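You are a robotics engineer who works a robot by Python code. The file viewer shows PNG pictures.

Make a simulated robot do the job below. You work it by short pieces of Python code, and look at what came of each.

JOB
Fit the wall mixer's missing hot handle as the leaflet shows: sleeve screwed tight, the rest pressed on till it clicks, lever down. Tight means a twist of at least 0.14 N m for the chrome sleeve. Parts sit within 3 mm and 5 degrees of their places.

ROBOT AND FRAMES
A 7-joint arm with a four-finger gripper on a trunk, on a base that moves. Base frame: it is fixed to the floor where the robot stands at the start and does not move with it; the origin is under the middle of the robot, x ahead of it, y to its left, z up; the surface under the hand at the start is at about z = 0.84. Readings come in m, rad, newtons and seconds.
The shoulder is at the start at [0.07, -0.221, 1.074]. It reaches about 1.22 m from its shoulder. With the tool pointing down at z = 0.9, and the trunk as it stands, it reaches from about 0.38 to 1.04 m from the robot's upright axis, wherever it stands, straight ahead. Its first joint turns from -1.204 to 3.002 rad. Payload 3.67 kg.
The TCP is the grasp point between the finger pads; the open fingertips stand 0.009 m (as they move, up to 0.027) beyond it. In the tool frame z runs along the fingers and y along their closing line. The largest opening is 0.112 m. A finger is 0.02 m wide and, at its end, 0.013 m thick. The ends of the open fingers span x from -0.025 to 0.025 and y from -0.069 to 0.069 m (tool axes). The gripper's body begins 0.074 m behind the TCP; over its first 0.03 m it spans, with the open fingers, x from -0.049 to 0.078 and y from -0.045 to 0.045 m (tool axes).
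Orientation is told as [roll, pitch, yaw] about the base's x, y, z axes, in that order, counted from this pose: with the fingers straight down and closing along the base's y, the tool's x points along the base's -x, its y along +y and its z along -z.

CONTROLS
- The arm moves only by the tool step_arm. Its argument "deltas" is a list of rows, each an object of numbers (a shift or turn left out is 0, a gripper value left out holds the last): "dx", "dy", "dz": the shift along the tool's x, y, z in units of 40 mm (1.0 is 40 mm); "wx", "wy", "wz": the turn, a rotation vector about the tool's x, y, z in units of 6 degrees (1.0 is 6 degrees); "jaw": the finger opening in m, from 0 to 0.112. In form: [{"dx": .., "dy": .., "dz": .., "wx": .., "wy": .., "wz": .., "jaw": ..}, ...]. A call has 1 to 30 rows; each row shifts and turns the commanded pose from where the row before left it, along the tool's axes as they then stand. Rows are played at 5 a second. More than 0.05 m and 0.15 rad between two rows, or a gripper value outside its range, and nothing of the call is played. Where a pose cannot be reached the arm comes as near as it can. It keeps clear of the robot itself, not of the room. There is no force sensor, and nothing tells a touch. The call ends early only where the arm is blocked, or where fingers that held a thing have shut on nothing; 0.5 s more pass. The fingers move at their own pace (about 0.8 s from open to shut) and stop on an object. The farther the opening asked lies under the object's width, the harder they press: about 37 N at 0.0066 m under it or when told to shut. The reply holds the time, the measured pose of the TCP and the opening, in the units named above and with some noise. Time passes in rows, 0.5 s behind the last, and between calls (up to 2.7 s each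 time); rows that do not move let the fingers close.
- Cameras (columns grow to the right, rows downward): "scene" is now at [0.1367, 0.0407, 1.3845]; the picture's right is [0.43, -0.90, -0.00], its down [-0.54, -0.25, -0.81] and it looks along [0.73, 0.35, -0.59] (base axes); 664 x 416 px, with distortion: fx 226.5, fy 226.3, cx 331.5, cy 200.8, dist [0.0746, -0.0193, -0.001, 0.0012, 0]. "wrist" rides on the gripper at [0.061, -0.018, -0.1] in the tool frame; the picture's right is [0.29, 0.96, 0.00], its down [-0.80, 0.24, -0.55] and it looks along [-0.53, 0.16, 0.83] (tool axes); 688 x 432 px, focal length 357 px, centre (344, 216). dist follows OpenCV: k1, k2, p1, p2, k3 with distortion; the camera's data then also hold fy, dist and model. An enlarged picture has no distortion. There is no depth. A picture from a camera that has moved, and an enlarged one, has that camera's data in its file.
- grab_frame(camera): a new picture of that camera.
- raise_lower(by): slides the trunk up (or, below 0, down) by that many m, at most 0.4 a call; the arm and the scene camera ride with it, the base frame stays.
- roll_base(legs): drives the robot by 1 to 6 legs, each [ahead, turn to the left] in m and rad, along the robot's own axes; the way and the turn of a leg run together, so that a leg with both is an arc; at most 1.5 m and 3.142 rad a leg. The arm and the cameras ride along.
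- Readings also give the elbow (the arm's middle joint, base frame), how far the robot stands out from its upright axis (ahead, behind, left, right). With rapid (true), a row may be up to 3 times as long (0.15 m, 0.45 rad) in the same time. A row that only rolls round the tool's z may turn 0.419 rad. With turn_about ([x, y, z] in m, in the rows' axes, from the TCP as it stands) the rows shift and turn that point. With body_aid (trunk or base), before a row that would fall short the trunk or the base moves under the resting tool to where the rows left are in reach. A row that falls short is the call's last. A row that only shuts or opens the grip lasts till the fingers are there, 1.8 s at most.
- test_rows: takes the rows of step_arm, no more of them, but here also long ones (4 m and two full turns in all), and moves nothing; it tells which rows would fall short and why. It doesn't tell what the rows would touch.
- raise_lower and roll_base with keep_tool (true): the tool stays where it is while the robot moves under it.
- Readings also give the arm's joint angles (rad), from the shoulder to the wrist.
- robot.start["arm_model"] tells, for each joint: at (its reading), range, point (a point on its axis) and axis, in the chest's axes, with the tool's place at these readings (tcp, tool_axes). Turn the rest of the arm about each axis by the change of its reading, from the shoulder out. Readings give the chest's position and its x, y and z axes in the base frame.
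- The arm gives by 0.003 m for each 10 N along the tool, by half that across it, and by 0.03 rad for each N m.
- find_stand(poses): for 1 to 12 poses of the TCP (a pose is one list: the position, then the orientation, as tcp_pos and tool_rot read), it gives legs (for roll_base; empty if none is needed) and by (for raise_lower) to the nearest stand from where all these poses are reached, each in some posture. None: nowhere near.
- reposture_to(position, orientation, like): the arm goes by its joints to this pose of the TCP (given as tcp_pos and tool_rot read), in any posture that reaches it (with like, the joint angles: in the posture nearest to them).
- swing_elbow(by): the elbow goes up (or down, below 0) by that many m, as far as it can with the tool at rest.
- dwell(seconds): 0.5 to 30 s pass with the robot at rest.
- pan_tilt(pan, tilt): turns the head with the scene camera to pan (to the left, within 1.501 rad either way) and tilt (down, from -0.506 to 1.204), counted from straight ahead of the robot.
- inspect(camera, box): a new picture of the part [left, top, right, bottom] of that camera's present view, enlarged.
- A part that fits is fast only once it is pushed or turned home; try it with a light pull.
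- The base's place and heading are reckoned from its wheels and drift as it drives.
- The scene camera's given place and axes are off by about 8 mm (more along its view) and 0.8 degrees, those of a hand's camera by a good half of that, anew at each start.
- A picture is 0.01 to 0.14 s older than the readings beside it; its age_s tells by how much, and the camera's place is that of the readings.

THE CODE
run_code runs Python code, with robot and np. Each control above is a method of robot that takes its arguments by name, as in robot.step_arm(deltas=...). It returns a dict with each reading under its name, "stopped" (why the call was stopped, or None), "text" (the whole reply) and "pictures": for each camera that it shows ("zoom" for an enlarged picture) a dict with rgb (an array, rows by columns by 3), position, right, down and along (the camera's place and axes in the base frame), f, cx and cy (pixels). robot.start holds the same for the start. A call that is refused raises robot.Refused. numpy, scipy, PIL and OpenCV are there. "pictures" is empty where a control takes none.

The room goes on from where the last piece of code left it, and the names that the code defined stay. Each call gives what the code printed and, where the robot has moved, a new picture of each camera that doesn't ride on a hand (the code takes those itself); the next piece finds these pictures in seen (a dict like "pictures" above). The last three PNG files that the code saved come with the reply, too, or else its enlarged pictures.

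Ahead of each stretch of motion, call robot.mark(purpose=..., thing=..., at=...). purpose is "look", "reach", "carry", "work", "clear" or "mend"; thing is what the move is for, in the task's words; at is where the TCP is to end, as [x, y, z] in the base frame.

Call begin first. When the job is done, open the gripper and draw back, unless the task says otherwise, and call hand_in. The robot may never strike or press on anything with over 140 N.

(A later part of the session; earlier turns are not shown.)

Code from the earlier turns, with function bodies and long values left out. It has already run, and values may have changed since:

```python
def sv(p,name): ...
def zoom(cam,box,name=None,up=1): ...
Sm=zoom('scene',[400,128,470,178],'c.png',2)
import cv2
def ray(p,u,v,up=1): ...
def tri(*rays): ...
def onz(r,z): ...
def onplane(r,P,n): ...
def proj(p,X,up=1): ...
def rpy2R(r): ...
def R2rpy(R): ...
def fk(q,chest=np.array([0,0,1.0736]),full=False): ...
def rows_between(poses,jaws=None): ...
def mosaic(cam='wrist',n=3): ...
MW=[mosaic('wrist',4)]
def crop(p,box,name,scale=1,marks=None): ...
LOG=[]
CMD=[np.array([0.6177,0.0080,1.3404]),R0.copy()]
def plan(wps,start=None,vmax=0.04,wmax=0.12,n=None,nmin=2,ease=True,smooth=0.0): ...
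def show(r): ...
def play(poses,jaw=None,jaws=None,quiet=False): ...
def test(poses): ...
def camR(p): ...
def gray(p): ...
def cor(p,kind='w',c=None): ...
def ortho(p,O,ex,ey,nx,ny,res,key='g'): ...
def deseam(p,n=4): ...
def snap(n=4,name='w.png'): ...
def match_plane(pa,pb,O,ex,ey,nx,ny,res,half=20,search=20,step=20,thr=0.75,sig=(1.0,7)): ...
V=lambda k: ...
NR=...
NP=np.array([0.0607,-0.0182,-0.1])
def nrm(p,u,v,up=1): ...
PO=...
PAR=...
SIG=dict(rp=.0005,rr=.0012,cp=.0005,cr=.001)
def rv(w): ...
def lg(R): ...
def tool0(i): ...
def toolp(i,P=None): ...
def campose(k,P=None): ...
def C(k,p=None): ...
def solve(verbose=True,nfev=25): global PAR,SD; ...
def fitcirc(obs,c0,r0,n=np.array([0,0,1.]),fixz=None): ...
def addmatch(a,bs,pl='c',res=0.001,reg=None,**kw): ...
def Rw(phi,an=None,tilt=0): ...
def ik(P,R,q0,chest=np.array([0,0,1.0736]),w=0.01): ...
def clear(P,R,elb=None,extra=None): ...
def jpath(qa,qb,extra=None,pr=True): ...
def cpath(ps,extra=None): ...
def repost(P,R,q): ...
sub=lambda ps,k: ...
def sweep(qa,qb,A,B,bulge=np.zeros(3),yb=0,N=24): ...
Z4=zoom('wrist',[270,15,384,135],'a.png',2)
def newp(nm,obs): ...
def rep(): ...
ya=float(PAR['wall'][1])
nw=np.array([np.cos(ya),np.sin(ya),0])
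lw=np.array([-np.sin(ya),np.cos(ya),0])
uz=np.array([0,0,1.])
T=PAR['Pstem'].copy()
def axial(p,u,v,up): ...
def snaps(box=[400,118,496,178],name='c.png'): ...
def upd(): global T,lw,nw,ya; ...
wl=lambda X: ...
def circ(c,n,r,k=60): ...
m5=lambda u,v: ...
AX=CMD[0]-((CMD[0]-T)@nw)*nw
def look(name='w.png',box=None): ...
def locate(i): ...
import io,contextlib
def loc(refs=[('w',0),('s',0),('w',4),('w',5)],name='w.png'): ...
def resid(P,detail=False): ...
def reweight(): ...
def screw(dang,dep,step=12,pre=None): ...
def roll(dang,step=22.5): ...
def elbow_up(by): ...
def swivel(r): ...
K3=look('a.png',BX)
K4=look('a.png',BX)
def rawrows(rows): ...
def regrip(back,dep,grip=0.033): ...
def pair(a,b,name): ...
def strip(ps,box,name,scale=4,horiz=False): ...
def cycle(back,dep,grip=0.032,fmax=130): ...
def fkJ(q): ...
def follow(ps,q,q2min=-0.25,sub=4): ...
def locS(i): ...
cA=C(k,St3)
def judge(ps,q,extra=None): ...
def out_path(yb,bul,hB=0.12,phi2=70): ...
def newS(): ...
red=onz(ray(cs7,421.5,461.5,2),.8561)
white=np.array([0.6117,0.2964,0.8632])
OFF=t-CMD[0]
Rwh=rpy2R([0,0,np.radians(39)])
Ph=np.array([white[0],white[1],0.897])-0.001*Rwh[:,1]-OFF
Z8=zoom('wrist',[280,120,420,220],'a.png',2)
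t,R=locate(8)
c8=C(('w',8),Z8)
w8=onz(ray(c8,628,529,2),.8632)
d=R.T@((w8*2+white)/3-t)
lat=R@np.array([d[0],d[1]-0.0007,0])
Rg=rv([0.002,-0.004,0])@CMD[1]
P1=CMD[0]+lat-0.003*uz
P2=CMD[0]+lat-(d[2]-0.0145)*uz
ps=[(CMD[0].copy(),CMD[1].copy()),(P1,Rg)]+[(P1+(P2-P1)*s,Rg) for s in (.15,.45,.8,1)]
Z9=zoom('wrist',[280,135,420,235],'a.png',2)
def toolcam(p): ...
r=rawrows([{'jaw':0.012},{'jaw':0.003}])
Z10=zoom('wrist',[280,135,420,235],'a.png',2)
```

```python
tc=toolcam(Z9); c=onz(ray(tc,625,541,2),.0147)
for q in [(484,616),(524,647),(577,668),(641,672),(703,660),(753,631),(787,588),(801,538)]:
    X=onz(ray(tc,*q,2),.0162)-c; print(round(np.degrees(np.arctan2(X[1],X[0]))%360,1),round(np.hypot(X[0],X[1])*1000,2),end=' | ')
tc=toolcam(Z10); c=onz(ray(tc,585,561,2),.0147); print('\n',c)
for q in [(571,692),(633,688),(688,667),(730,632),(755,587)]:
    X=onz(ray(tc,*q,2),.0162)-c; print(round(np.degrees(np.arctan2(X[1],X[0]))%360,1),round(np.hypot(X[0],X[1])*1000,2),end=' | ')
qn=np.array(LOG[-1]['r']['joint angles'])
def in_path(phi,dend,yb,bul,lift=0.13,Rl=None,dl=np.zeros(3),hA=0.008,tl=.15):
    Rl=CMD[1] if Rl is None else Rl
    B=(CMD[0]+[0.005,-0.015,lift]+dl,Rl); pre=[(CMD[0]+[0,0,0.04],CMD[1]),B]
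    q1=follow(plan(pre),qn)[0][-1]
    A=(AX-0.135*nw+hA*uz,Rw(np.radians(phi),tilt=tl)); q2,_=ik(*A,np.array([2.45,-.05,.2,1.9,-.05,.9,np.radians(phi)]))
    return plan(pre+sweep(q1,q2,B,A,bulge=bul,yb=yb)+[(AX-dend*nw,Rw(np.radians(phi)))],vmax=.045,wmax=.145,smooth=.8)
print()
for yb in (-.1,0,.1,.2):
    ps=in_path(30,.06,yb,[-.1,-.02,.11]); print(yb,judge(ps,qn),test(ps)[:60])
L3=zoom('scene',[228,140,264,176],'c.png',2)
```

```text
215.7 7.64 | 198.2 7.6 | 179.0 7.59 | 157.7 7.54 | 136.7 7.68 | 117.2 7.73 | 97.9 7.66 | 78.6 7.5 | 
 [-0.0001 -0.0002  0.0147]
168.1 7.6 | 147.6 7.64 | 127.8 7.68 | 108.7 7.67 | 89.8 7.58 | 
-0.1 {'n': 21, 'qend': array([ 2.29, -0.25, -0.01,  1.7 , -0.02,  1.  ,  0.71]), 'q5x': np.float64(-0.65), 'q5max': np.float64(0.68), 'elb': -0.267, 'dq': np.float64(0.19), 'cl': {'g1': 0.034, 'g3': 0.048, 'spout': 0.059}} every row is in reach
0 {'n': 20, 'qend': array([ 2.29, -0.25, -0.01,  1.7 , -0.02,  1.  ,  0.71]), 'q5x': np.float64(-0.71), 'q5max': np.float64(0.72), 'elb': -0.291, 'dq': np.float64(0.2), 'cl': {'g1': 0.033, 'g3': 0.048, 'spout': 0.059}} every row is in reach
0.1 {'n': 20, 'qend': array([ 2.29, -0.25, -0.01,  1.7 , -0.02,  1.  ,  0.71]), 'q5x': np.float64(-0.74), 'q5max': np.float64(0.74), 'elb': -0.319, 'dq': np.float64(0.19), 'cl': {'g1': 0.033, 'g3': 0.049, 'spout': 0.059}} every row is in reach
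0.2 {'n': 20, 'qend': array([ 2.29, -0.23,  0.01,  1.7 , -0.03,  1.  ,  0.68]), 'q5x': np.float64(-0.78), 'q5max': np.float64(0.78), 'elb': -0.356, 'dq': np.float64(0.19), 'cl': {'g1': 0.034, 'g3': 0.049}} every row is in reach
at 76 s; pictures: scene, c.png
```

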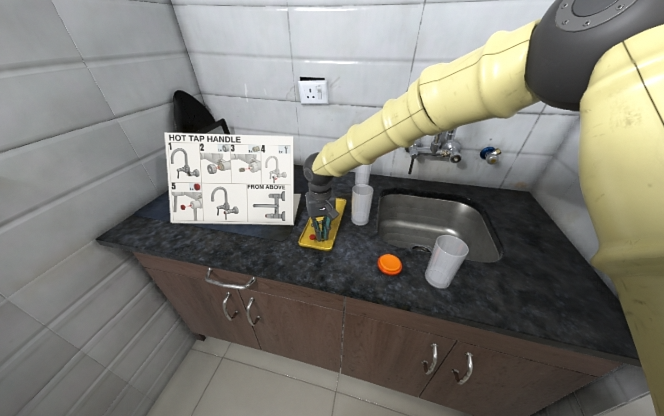

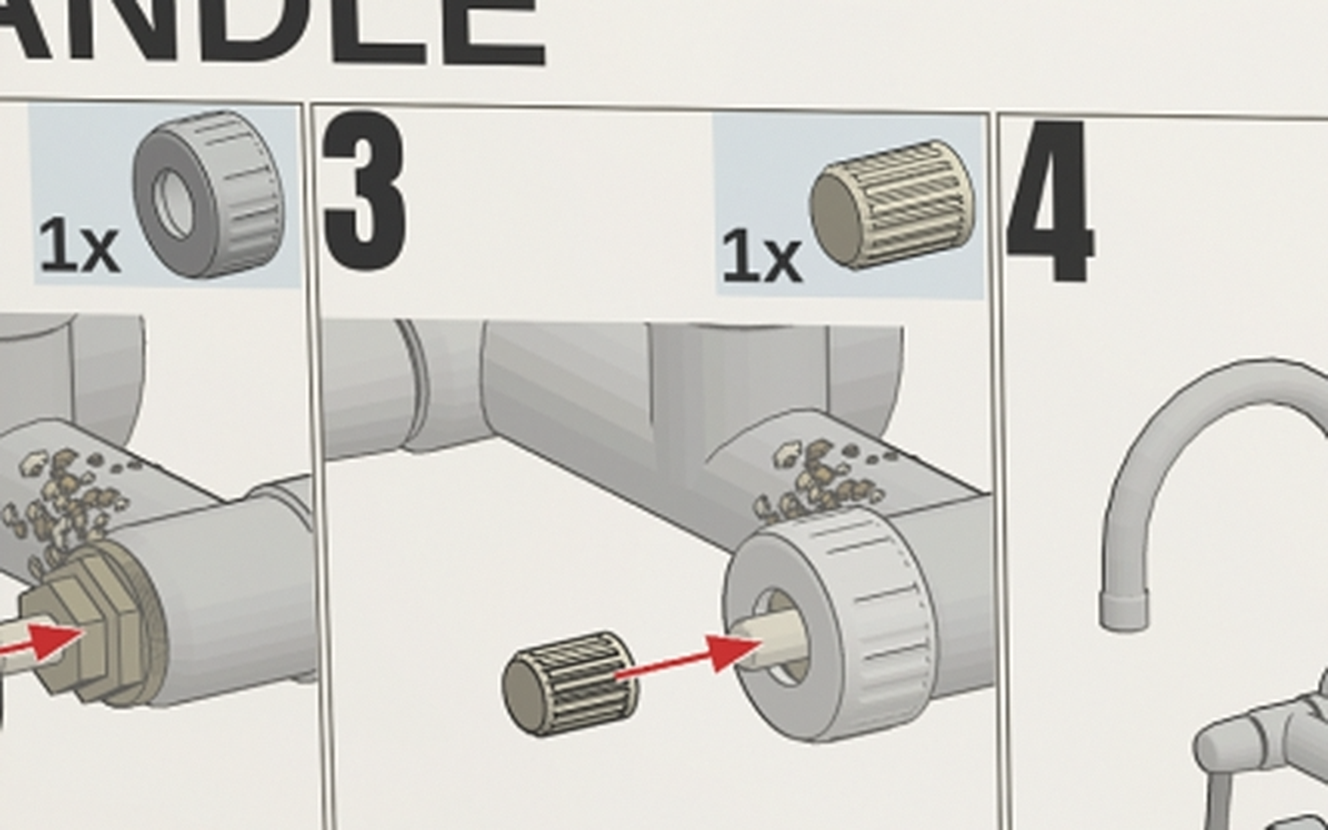

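```python
ps=in_path(52,.06,0,[-.1,-.03,.11],lift=0.17,hA=0.015,tl=.18); j=judge(ps,qn); t1=test(ps); print(j,t1)
if t1.startswith('every') and min(j['cl'].values(),default=1)>0.04 and j['dq']<0.3:
    robot.mark(purpose='carry',thing='white splined insert',at=(AX-0.021*nw).tolist())
    r=play(ps); t,R=loc(); ks=newS(); Z11=zoom('wrist',[270,50,490,230],'a.png',2); S11=zoom('scene',[420,135,490,185],'b.png',2)
```

```text
{'n': 22, 'qend': array([ 2.29, -0.25, -0.01,  1.7 , -0.02,  1.  ,  1.09]), 'q5x': np.float64(-0.61), 'q5max': np.float64(0.68), 'elb': -0.298, 'dq': np.float64(0.17), 'cl': {'g1': 0.055, 'g3': 0.058, 'spout': 0.05}} every row is in reach
t 81.1 stopped None tcp [ 0.9916 -0.0573  1.0019] rot [1.57, -0.663, -1.369] jaw 0.0107 
 q [2.286, -0.175, 0.066, 1.693, -0.031, 0.991, 0.988] elbow [0.479, -0.1298, 1.3812] chest [-0.001, 0.0001, 1.0746] base [0.0016, -0.0011, 0.001] 
 meas-cmd(tool,mm) [-0.2672  0.1846  1.5697] mrad [ 2.3435 -1.9807  0.2259]
view 9 [ 0.8879 -0.0413  0.9501]
{(('s', 0), 'w'): 16, (('w', 5), 'w'): 9}
view 9 tcp [-58.54   0.95   1.62] cmd [-60.17   0.39   0.34] axis mrad (l,z) -2.6 0.1
at 81 s; pictures: scene, w.png, a.png, b.png
```

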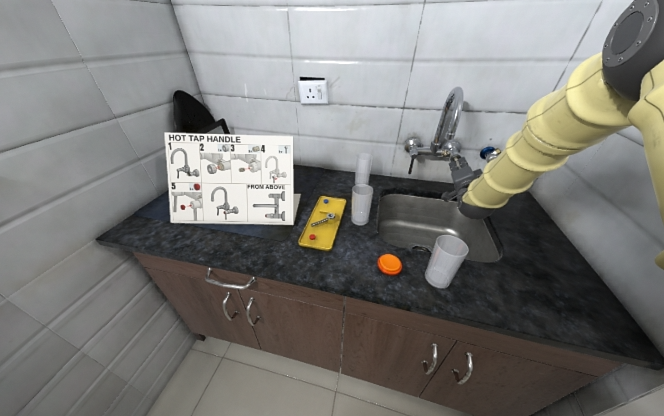

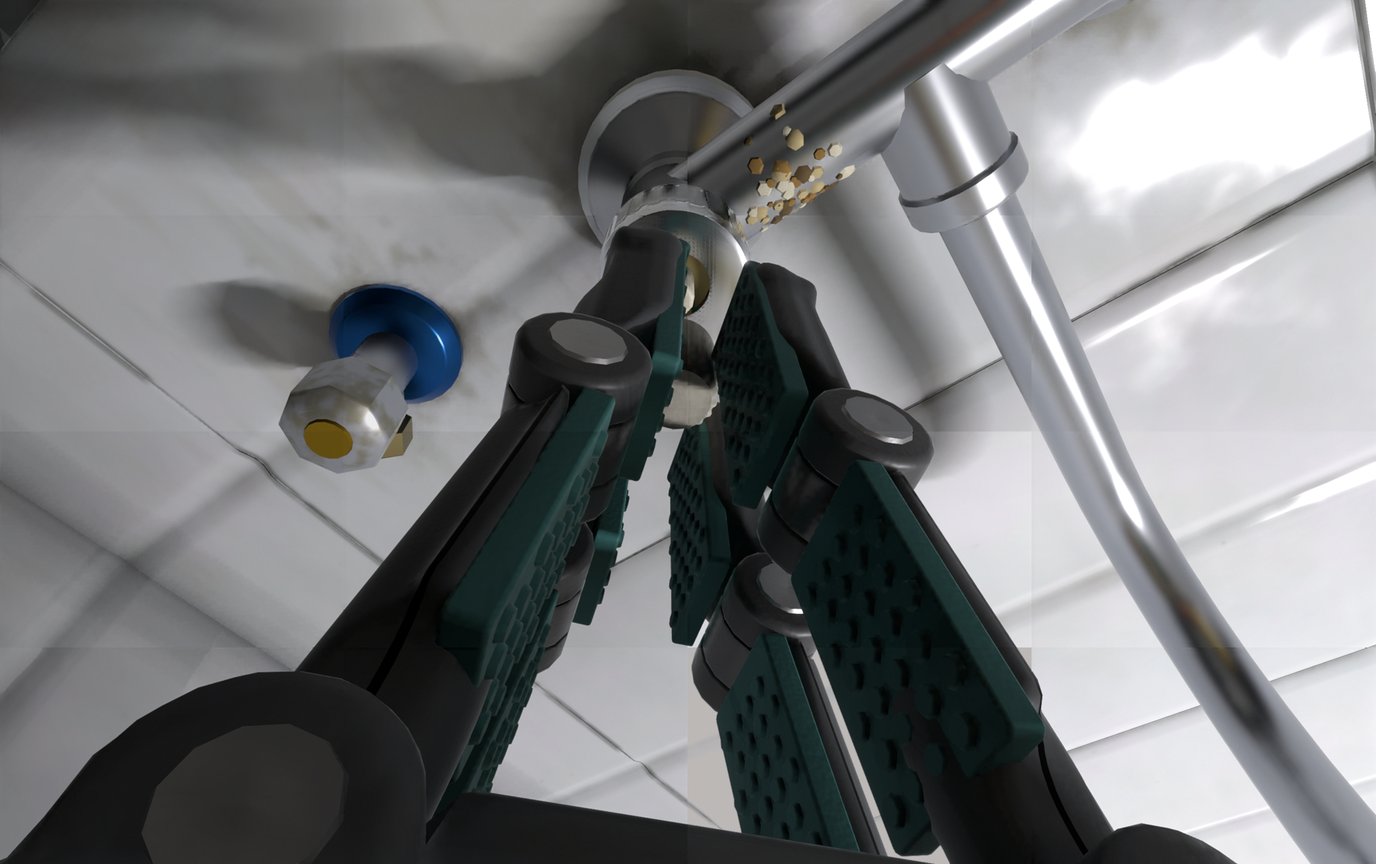

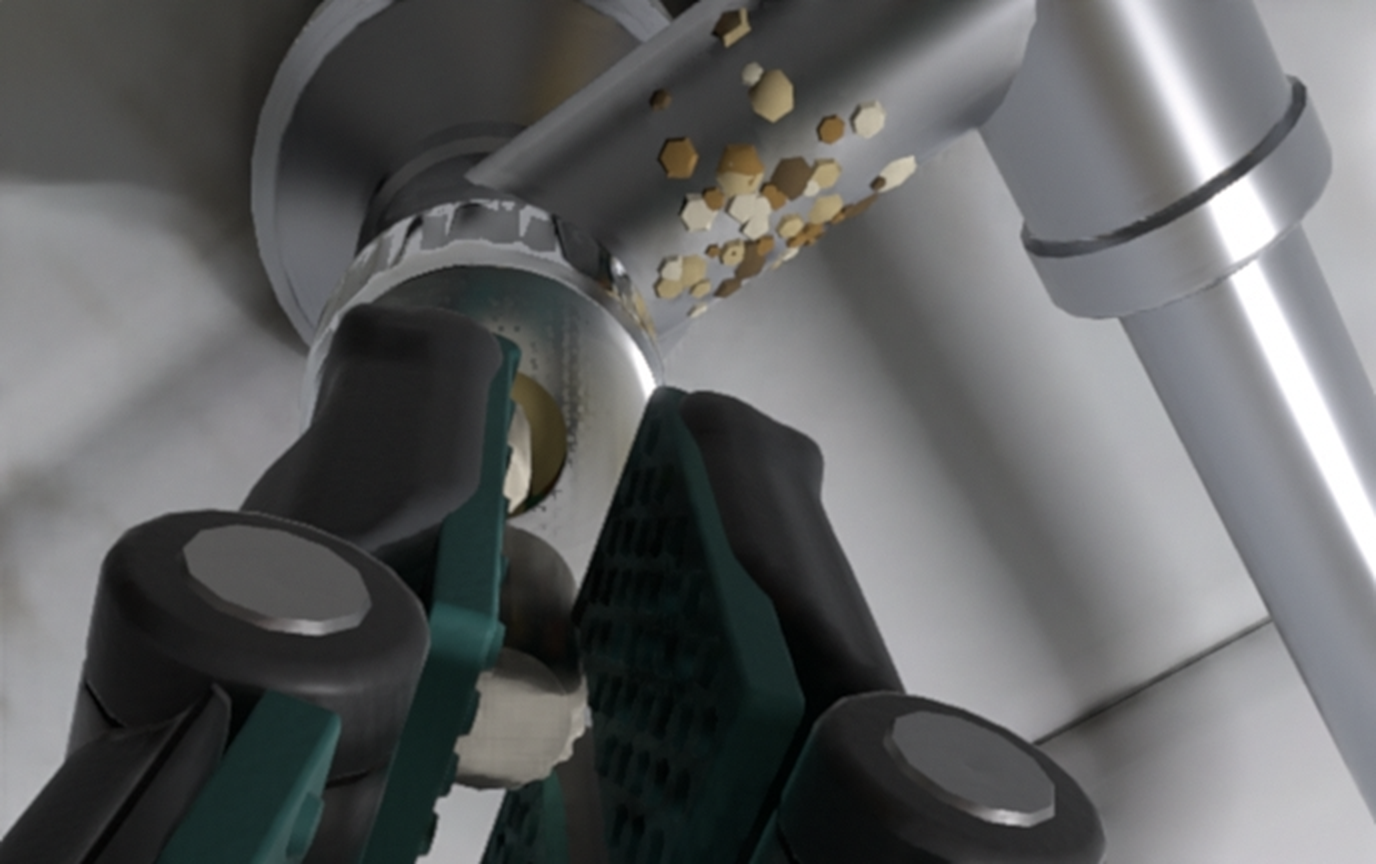

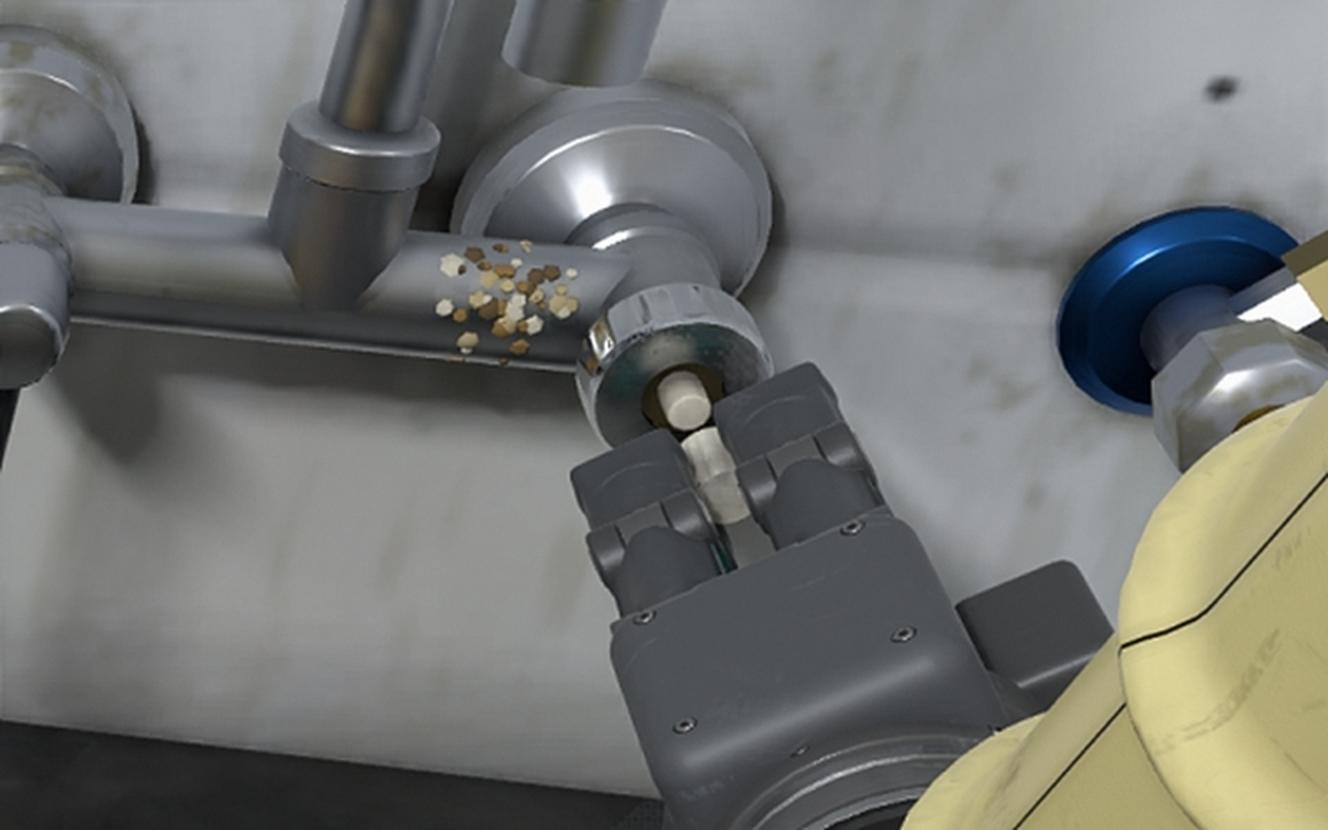

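```python
def addview(p,tt=None):
    L=LOG[-1] if tt is None else [l for l in LOG if abs(l['r']['t']-tt)<0.01][0]
    m=dict(p); m['cmd']=L['cmd']; m['read']=L['r']; MW.append(m); PAR['T%d'%(len(MW)-1)]=np.zeros(6); return ('w',len(MW)-1)
def obs(k,p,up=2,**pts):
    for nm,q in pts.items(): PO.setdefault(nm,[]).append((k,nrm(p,*q,up)))
k3=addview(K3,26.3); k4=addview(K4,29.4)
obs(k3,K3,spC=(979,276),spB=(985,345),spE=(1173,288),spF=(1219,287),spG=(971,198),stem=(681,674))
obs(k4,K4,spC=(518,147),spB=(591,143),spA=(742,154),spG=(455,138),stem=(682,675))
obs(('w',9),Z11,spC=(678,157),spB=(697,213),spE=(831,129),spF=(868,119),spG=(660,99),spA=(698,310)); obs(('w',9),MW[9],.5,valve=(328,439))
obs(('s',0),Sm,spE=(782,431),spF=(765,423)); obs(('w',4),Z4,spG=(779,770))
for nm in('spE','spF','spG'): newp(nm,PO[nm])
SIG.update(rp=.0007,cp=.0008); reweight(); solve(False); upd(); print(PAR['M'],T,np.degrees(ya),wl(AX))
d=resid(PAR,True)
for nm in ('spA','spB','spC','spE','spF','spG','valve','stem'): print(nm,wl(PAR['P'+nm]),np.round(d['P'+nm],1))
for i in (5,6,9,10,11):
    t,R=toolp(i); print(i,wl(t),'cmd',wl(MW[i]['cmd'][0]),'read',wl(np.array(MW[i]['read']['tcp_pos'])),round(R[:,2]@lw*1e3,1),round(R[2,2]*1e3,1))
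t,R=toolp(9); c=C(('w',9),Z11); cs=C(ks,S11); HI=np.array([-.0001,-.0002,.0147]); h=t+R@HI
cc=[circ(T+.0094*nw,nw,.0086),circ(T+.0007*nw,nw,.0045),circ(h,R[:,2],.0064),circ(h+.0195*R[:,2],R[:,2],.0074)]
crop(c,(200,160,340,410),'a.png',5,[proj(c,x) for x in cc]); crop(cs,(300,160,400,280),'b.png',8,[proj(cs,x) for x in cc]);
```

```text
spE (array([1.0773, 0.0056, 1.0031]), [0.0004, 0.0003, 0.0005])
spF (array([1.077 , 0.0095, 1.0046]), [0.0003, 0.0003, 0.0002])
spG (array([ 1.0852, -0.0066,  0.9909]), [0.0002, 0.0002, 0.0004, 0.0003])
[ 0.0031  0.0001  0.0033  0.0054  0.0078 -0.0039] [ 1.0492 -0.0456  1.0013] 11.638137184930812 [-0.37  0.3   0.33]
spA [44.51 21.59 12.21] [ 0.   0.6 -0.2 -0.1  0.6  0.4  0.8 -0.2 -0.4 -0.4]
spB [38.87 27.78  1.02] [-0.5  0.3 -0.1  1.1  0.4 -0.  -0.2  0.9 -0.   0.   0.  -1. ]
spC [39.55 29.14 -4.94] [-0.1  0.1  0.1  1.2  0.1 -0.5 -0.   0.1 -0.5  0.2  0.5  0.2]
spE [38.46 44.21  1.75] [ 0.1 -0.2 -0.   0.3 -0.3  0.2]
spF [38.86 47.97  3.27] [ 0.3 -0.5 -0.1  0.7  0.3  0.1]
spG [ 43.34  30.56 -10.37] [-0.3 -0.2 -0.3  0.3  0.5  0.  -0.7 -0. ]
valve [  44.29 -136.41  -10.92] [ 1.  -0.7 -0.2  1.3 -0.1  0.6 -0.4 -0.  -0.4  1. ]
stem [0. 0. 0.] [-0.2 -0.7 -0.3  0.8 -0.8 -0.7 -0.2  0.3 -0.1  0.3  0.  -0.1  0.1 -0.2]
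5 [-47.99  -0.22   0.47] cmd [-48.29   0.24   0.33] read [-48.32  -0.08   0.34] 3.8 -1.5
6 [-10.19  -0.11   0.01] cmd [-11.37   0.29   0.33] read [-11.04  -0.51  -1.66] 4.0 -2.5
9 [-58.86   0.43   1.1 ] cmd [-60.37   0.23   0.33] read [-58.8    0.14   0.64] -1.5 0.5
10 [-9.74  0.08 -0.2 ] cmd [-8.37  0.29  0.33] read [-10.21   0.54  -0.26] -1.7 0.6
11 [-9.61  0.24 -0.01] cmd [-7.87  0.29  0.33] read [-9.92  0.48 -0.26] -3.0 -1.2
at 81 s; pictures: a.png, b.png
```

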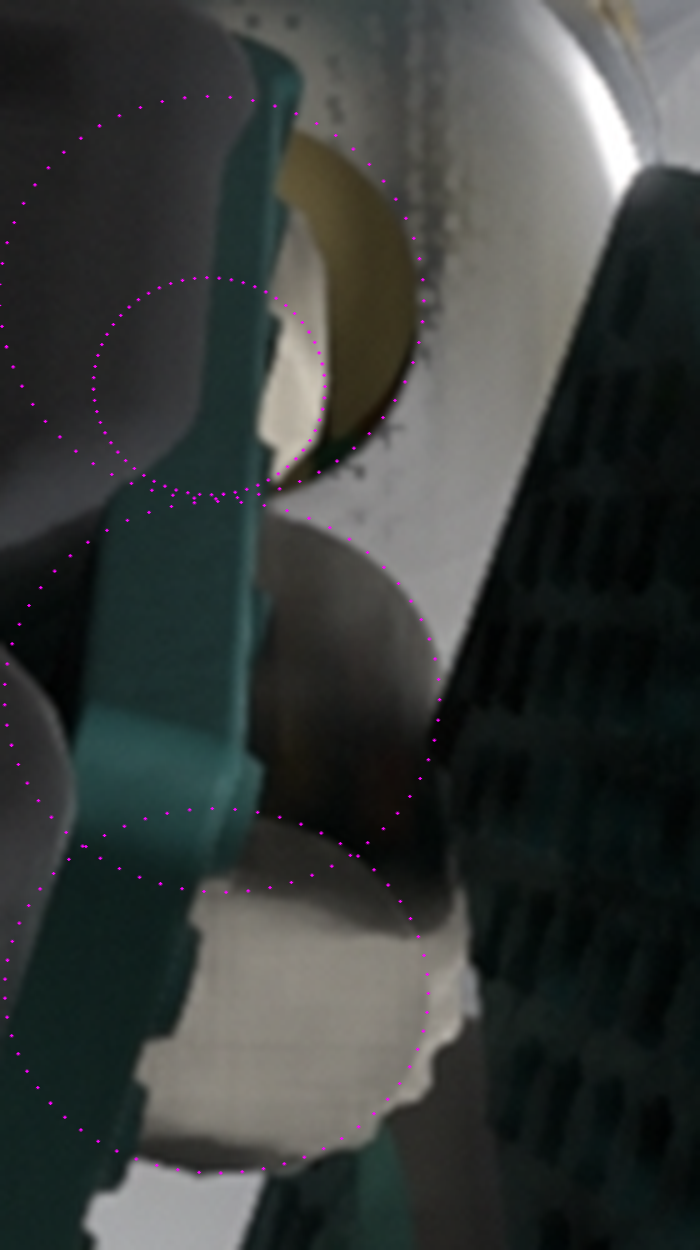

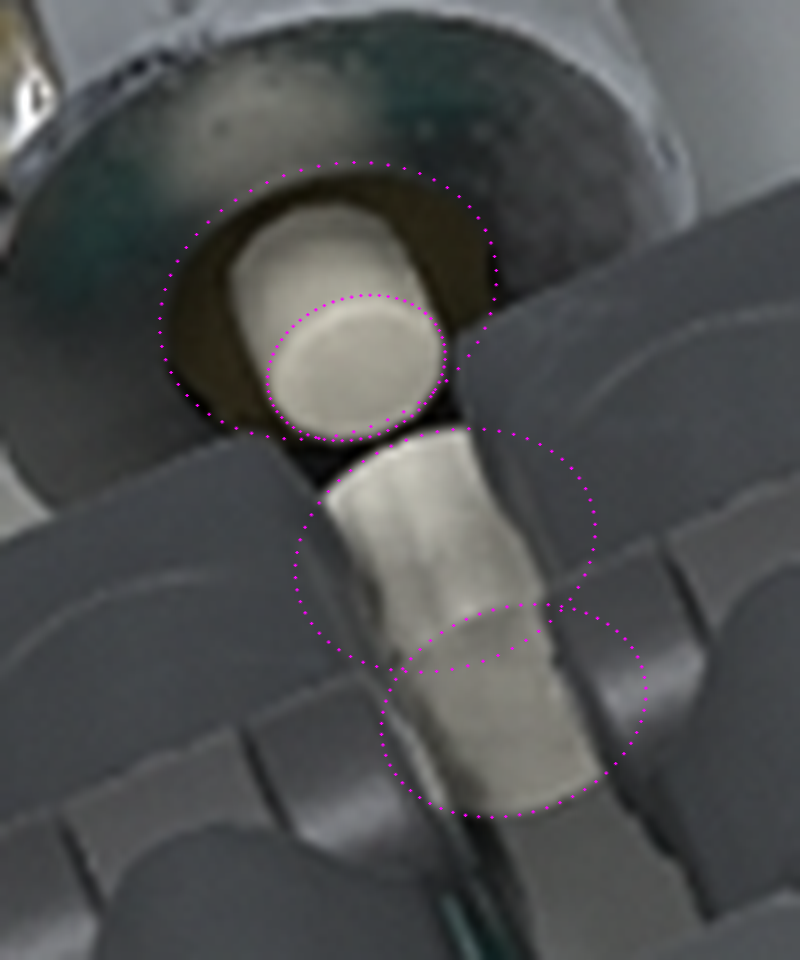

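```python
BT=[270,50,490,230]
def track(refk,refp,names,name='a.png',box=None,half=13):
    p=zoom('wrist',box or BT); k=addview(p); a=C(refk,refp); locate_q(k[1]); b=C(k,p); pts={}
    ga=refp['rgb'].astype(np.float32); gb=p['rgb'].astype(np.float32)
    for nm in names:
        X=PAR['P'+nm]; uv=proj(b,X); u0,v0=int(uv[0]),int(uv[1]); s=12
        if not(half+s<u0<688-half-s-1 and half+s<v0<432-half-s-1): continue
        ctr=T+0.0515*nw+((X-T)@lw)*lw; n=X-ctr; n/=np.linalg.norm(n)
        uu,vv=np.meshgrid(np.arange(-half,half+1)+u0+.5,np.arange(-half,half+1)+v0+.5)
        d=((uu-b['cx'])/b['f'])[...,None]*b['right']+((vv-b['cy'])/b['f'])[...,None]*b['down']+b['along']
        XX=b['position']+d*(((X-b['position'])@n)/(d@n))[...,None]; m=(proj(a,XX)-.5).astype(np.float32)
        Tm=cv2.remap(ga,m[...,0],m[...,1],cv2.INTER_CUBIC)
        Cc=cv2.matchTemplate(gb[v0-half-s:v0+half+s+1,u0-half-s:u0+half+s+1],Tm,cv2.TM_CCOEFF_NORMED); _,mx,_,(i,j)=cv2.minMaxLoc(Cc)
        if mx<.8 or i in(0,2*s) or j in(0,2*s): continue
        di=.5*(Cc[j,i-1]-Cc[j,i+1])/(Cc[j,i-1]-2*Cc[j,i]+Cc[j,i+1]); dj=.5*(Cc[j-1,i]-Cc[j+1,i])/(Cc[j-1,i]-2*Cc[j,i]+Cc[j+1,i])
        pts[nm]=uv+[i+di-s,j+dj-s]
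    obs(k,p,1,**pts); print('tracked',list(pts)); t,R=locate(k[1])
    crop(p,(0,0,688,432),name,2,list(pts.values()) or None); return k,p,t,R
def locate_q(i):
    with contextlib.redirect_stdout(io.StringIO()): locate(i)
SP=['spB','spC','spE','spF','spG']
Ri=Rw(np.radians(52)); AXi=T-Ri@np.array([HI[0],HI[1],0])-0.0002*uz
ps=plan([(AXi-0.0385*nw,Ri)],vmax=.009)
r=play(ps); kk,Z12,t,R=track(('w',9),Z11,SP); print('mouth',wl(t+R@(HI+[0,0,.02])))
S12=zoom('scene',[430,145,480,177],'b.png',2)
```

```text
t 82.3 stopped None tcp [ 1.0119 -0.0527  1.0019] rot [1.57, -0.664, -1.365] jaw 0.0107 
 q [2.26, -0.173, 0.066, 1.63, -0.033, 0.953, 0.984] elbow [0.4868, -0.1301, 1.3723] chest [-0.0009, 0.0001, 1.0746] base [0.0016, -0.0011, 0.001] 
 meas-cmd(tool,mm) [-0.1843  0.7963  0.5152] mrad [-0.8499  2.105  -0.7757]
tracked ['spB', 'spC', 'spE', 'spF', 'spG']
view 12 tcp [-37.22   0.24   0.92] cmd [-38.5   0.2  -0.1] axis mrad (l,z) -0.5 -1.2
mouth [-2.52  0.02  0.79]
at 82 s; pictures: scene, a.png, b.png
```

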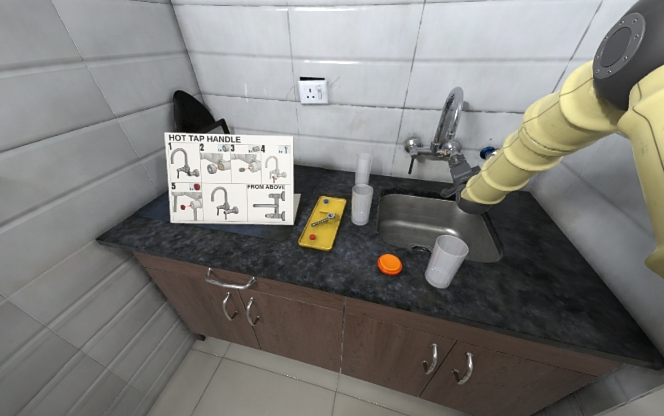

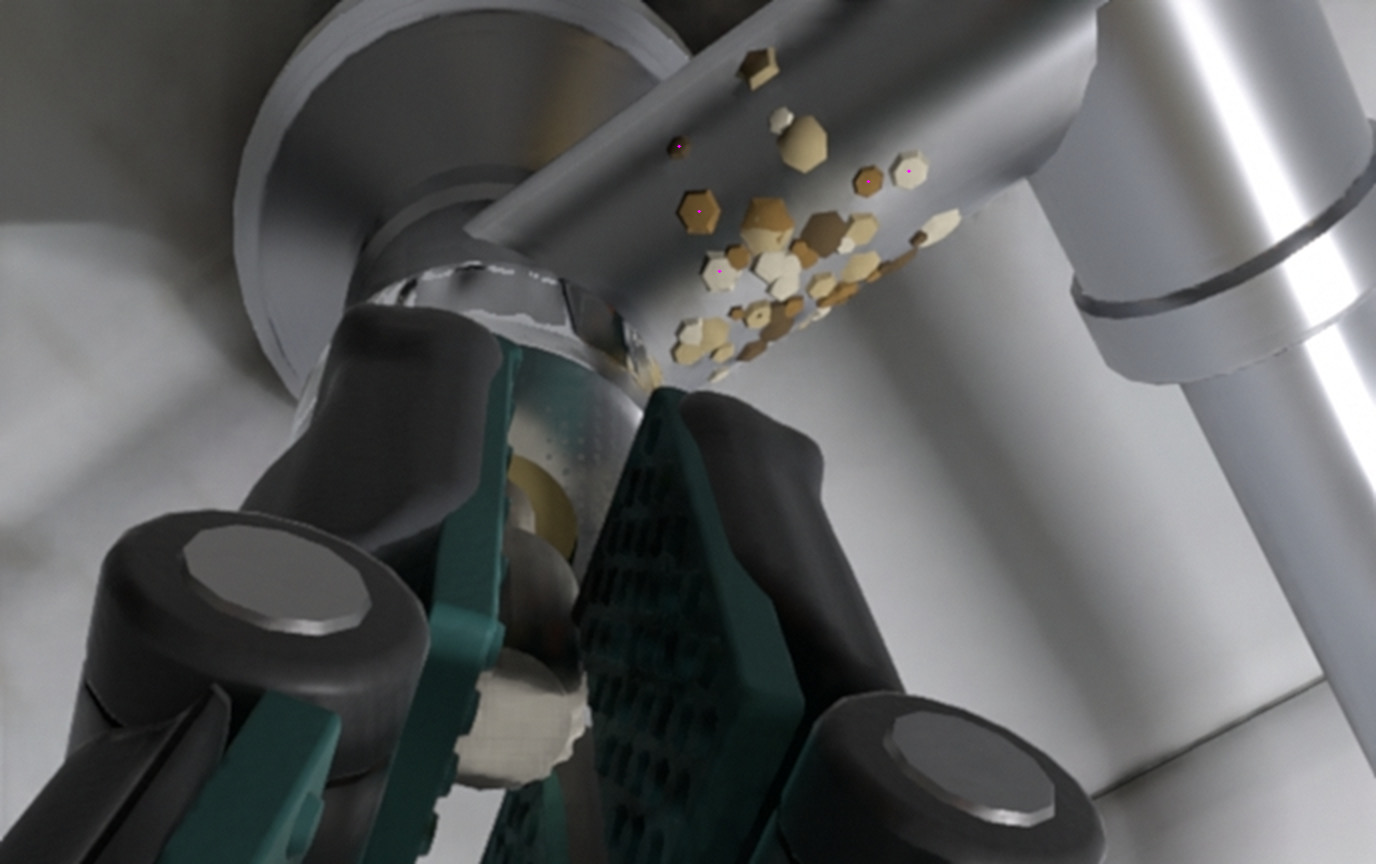

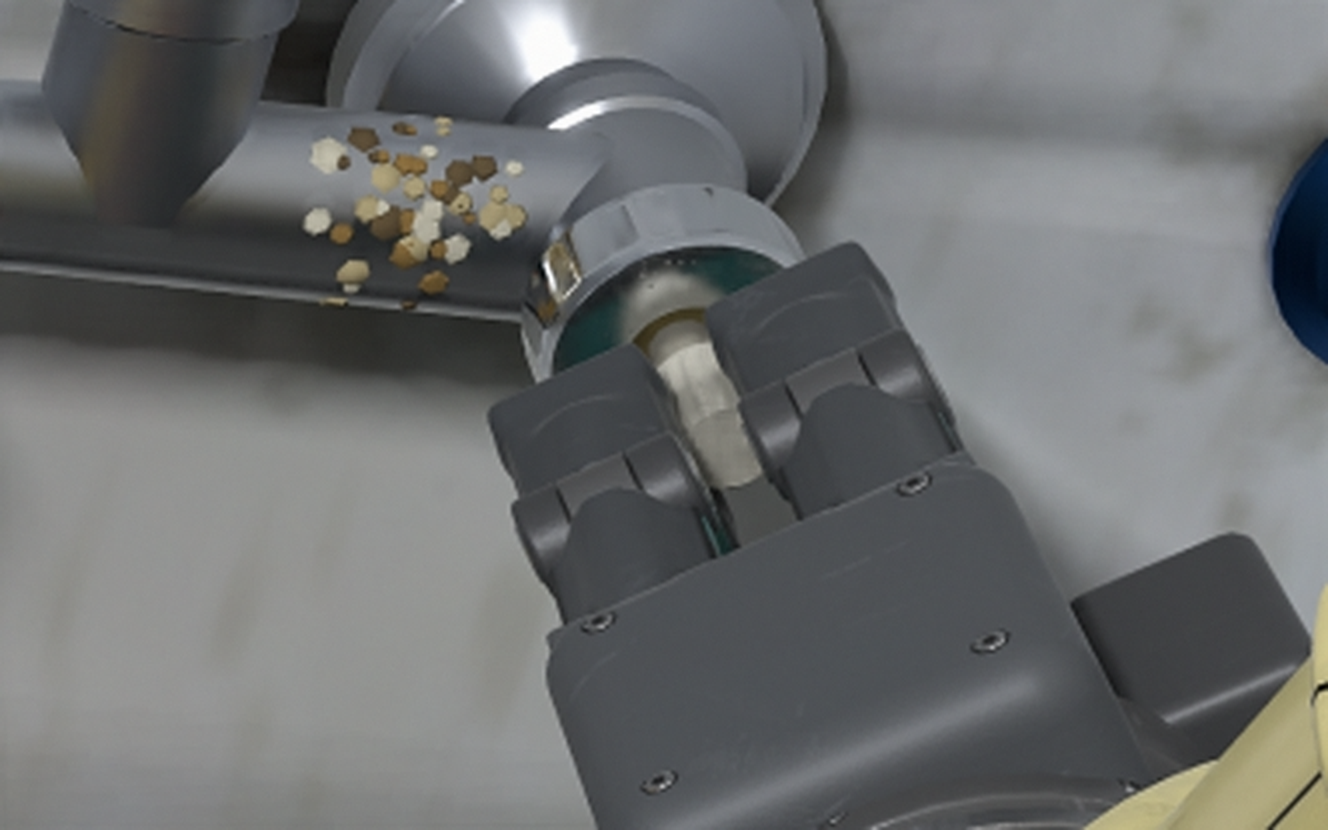

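```python
AXi=AXi-0.0008*uz
def axial_move(A,deps,R=None,jaws=None):
    R=CMD[1] if R is None else R
    return play([(CMD[0].copy(),CMD[1].copy())]+[(A+d*1e-3*nw,R) for d in deps],jaws=jaws)
robot.mark(purpose='work',thing='white splined insert',at=(AXi-0.021*nw).tolist())
r=axial_move(AXi,[-37.5,-35.5,-33,-30,-27,-24.5,-22.5]); kk,Z13,t,R=track(('w',9),Z11,SP); print('mouth',wl(t+R@(HI+[0,0,.02])))
S13=zoom('scene',[430,145,480,177],'b.png',2)
```

```text
t 84.0 stopped None tcp [ 1.026  -0.0502  1.0002] rot [1.569, -0.663, -1.368] jaw 0.0107 
 q [2.239, -0.173, 0.066, 1.587, -0.031, 0.929, 0.981] elbow [0.4933, -0.1282, 1.3616] chest [-0.0011, -0.0, 1.0746] base [0.0016, -0.0011, 0.001] 
 meas-cmd(tool,mm) [ 0.0579 -0.1566 -1.1703] mrad [ 1.9979 -0.2579  0.2253]
tracked ['spB', 'spC', 'spE', 'spF', 'spG']
view 13 tcp [-22.64   0.43  -0.21] cmd [-22.5   0.2  -0.9] axis mrad (l,z) -1.5 -1.2
mouth [12.06  0.18 -0.35]
at 84 s; pictures: scene, a.png, b.png
```

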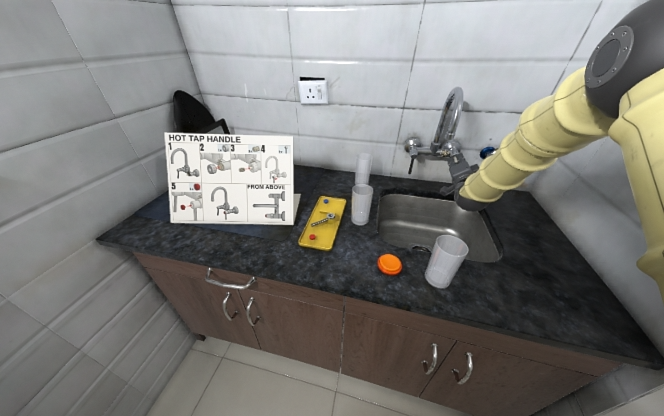

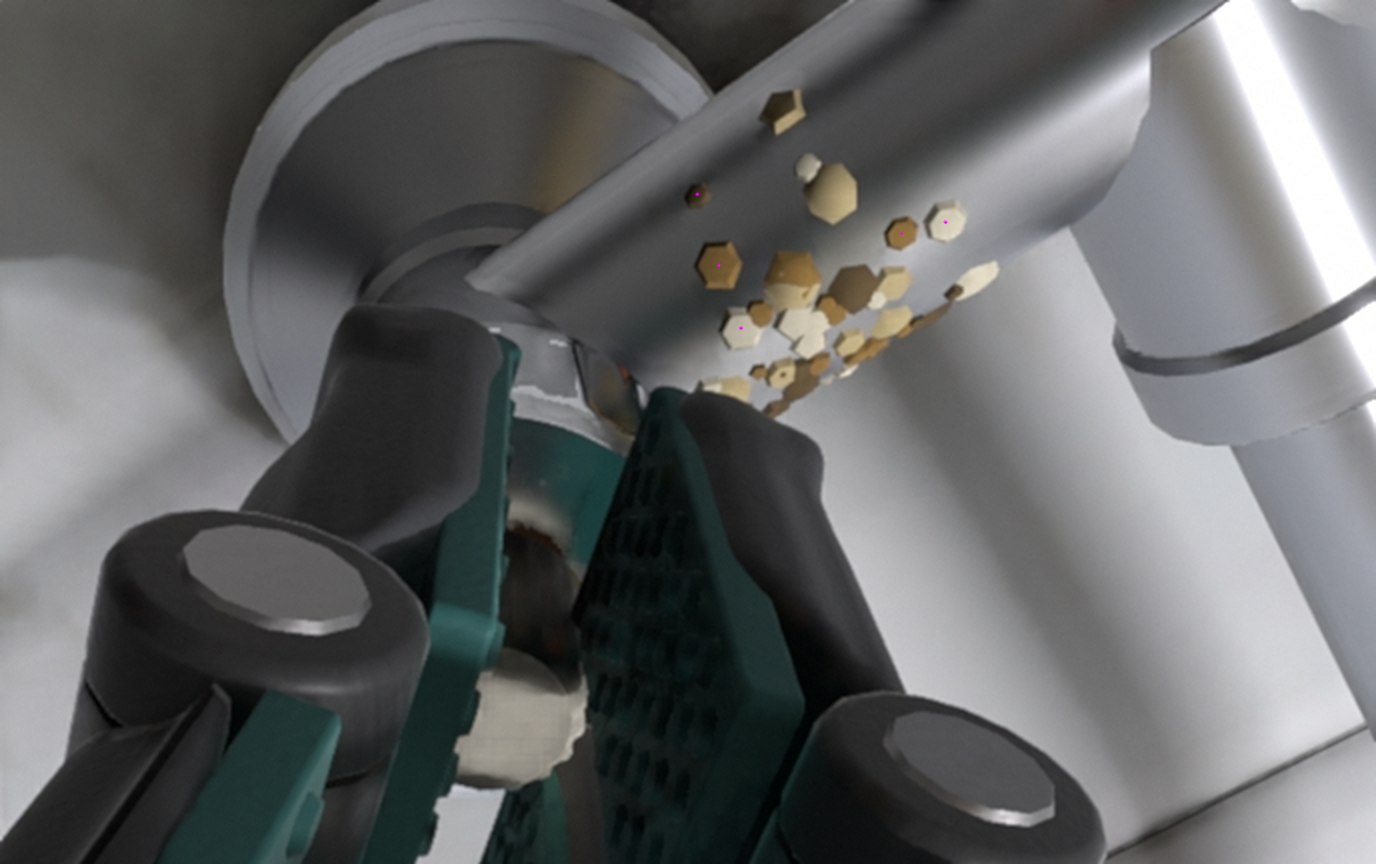

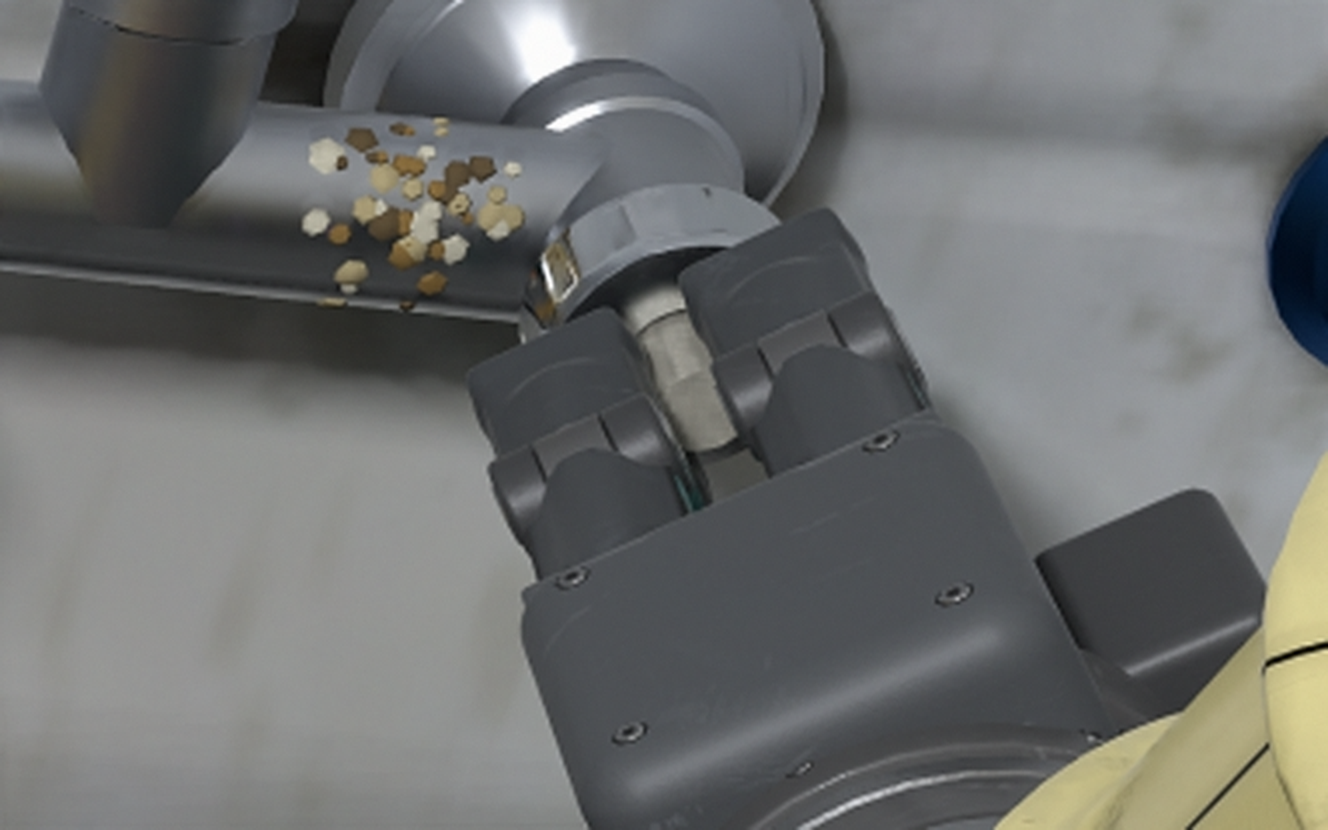

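```python
r=axial_move(AXi,[-20.5,-18.5,-16.5,-15]); kk,Z14,t,R=track(('w',9),Z11,SP); print('mouth',wl(t+R@(HI+[0,0,.02])),wl(np.array(r['tcp_pos'])))
strip([Z13,Z14],(200,220,340,410),'b.png',5,True)
```

```text
t 85.0 stopped None tcp [ 1.0283 -0.0491  1.0003] rot [1.569, -0.663, -1.368] jaw 0.0102 
 q [2.234, -0.171, 0.066, 1.58, -0.033, 0.923, 0.979] elbow [0.4966, -0.1292, 1.3594] chest [-0.0008, -0.0005, 1.0734] base [0.0015, -0.0011, 0.001] 
 meas-cmd(tool,mm) [ 0.4797  0.2999 -6.1957] mrad [ 1.9979 -0.2579  0.2253]
tracked ['spB', 'spC', 'spE', 'spF', 'spG']
view 14 tcp [-21.18   0.15   0.2 ] cmd [-15.    0.2  -0.9] axis mrad (l,z) -0.9 -2.1
mouth [13.52 -0.09  0.03] [-21.2    0.76  -0.96]
at 85 s; pictures: scene, a.png, b.png
```

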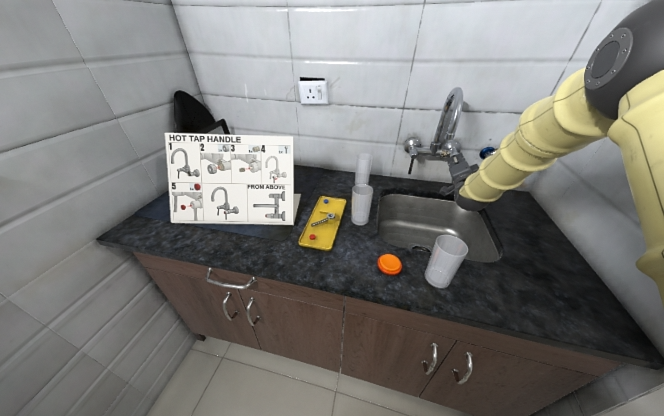

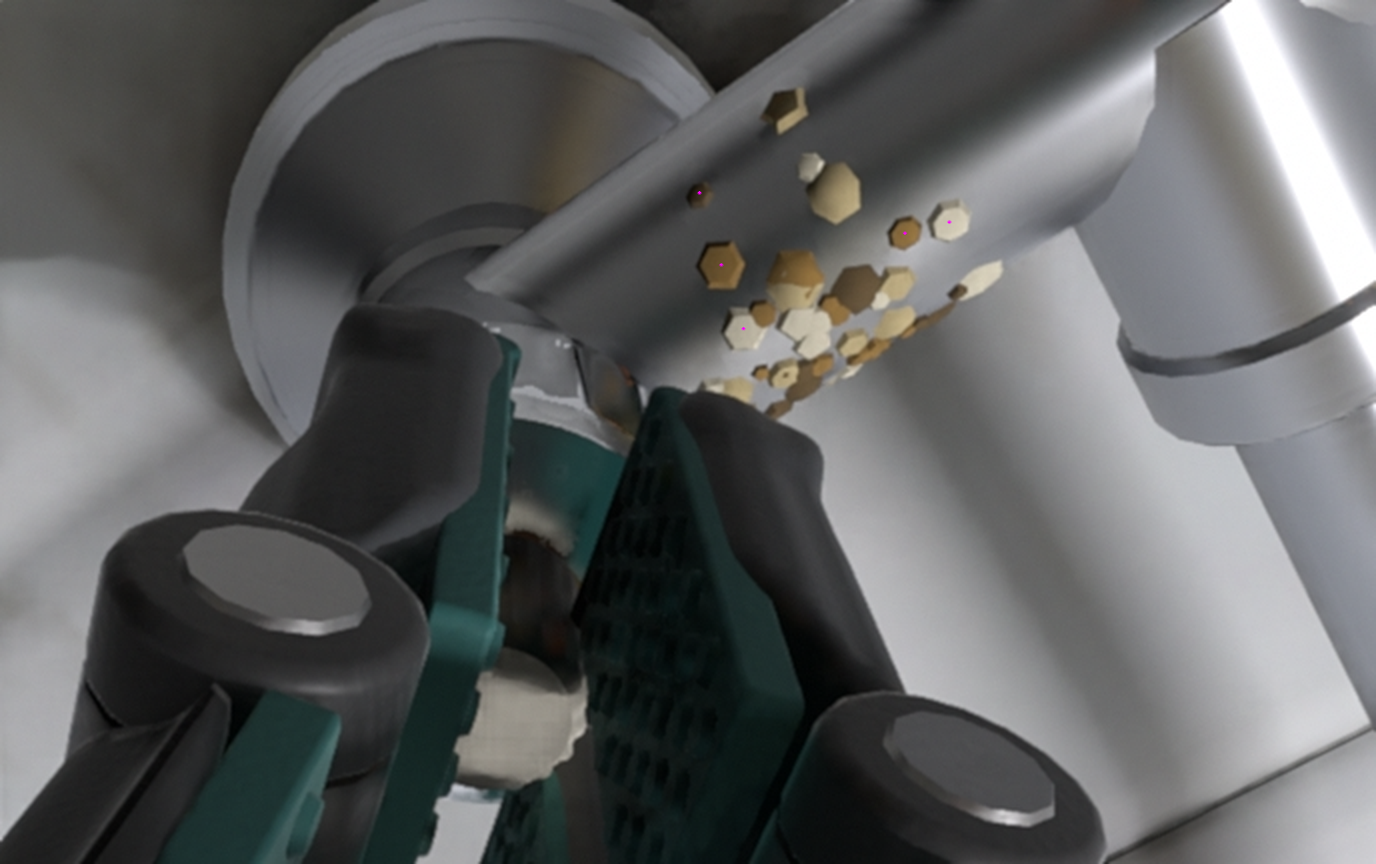

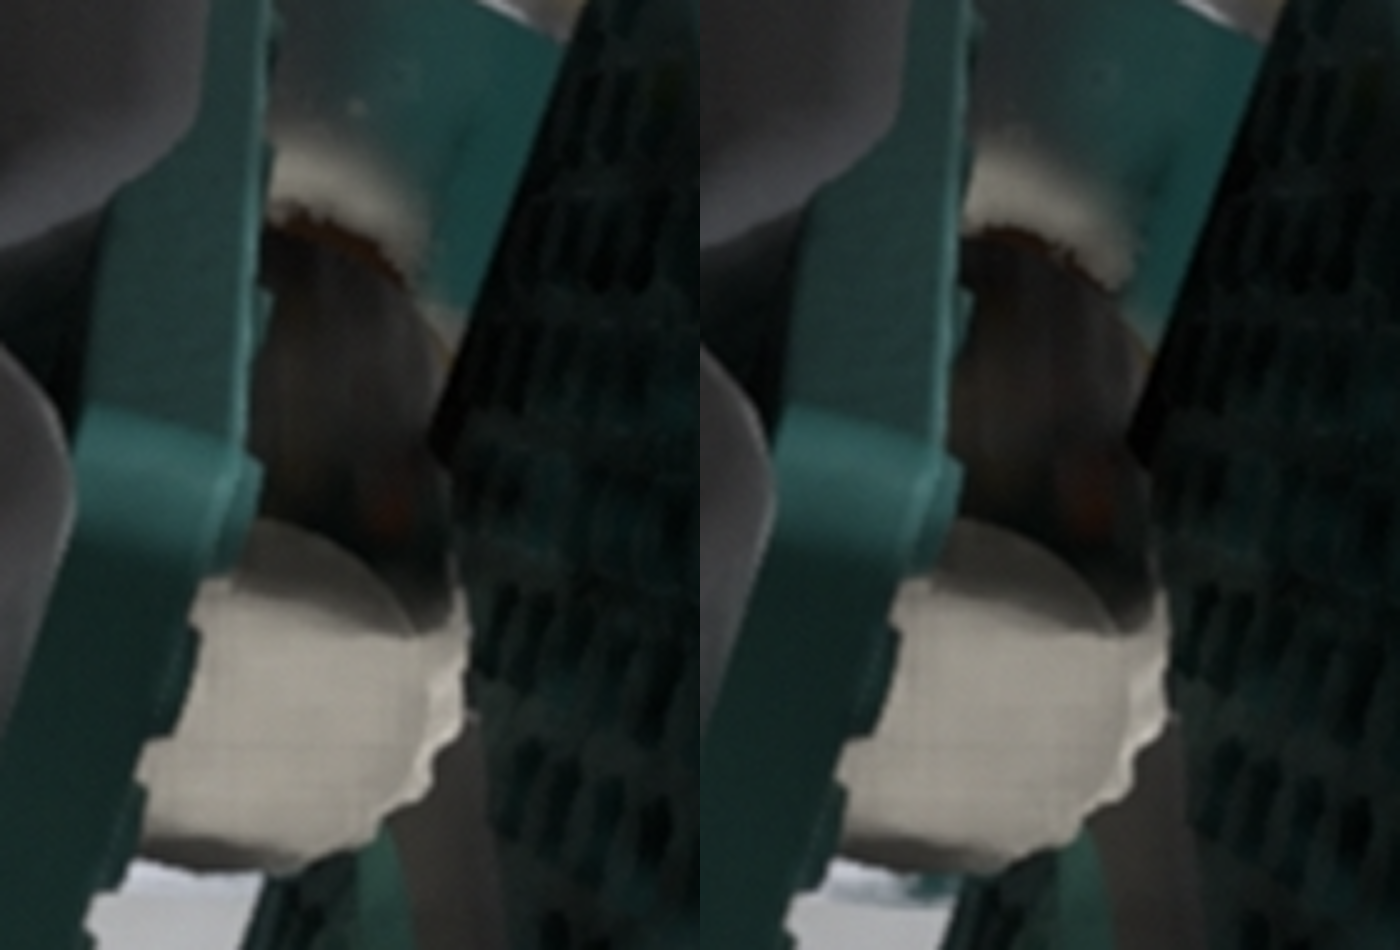

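```python
r=axial_move(AXi,[-20,-24]); kk,Z15,t,R=track(('w',9),Z11,SP); print('mouth',wl(t+R@(HI+[0,0,.02])),wl(np.array(r['tcp_pos'])))
ks=newS(); St4=zoom('scene',[298,196,362,236],'b.png',2)
```

```text
t 85.6 stopped None tcp [ 1.0283 -0.0491  1.0003] rot [1.573, -0.663, -1.369] jaw 0.0102 
 q [2.239, -0.169, 0.068, 1.585, -0.033, 0.93, 0.979] elbow [0.4942, -0.1318, 1.3654] chest [0.0007, 0.0004, 1.0744] base [0.0018, -0.0011, 0.001] 
 meas-cmd(tool,mm) [0.4797 0.2999 2.8043] mrad [-1.3865 -1.0464  0.224 ]
tracked ['spB', 'spC', 'spE', 'spF', 'spG']
view 15 tcp [-21.09   0.2    0.12] cmd [-24.    0.2  -0.9] axis mrad (l,z) -1.6 0.5
mouth [13.61 -0.06  0.04] [-21.2    0.76  -0.96]
at 86 s; pictures: scene, a.png, b.png
```

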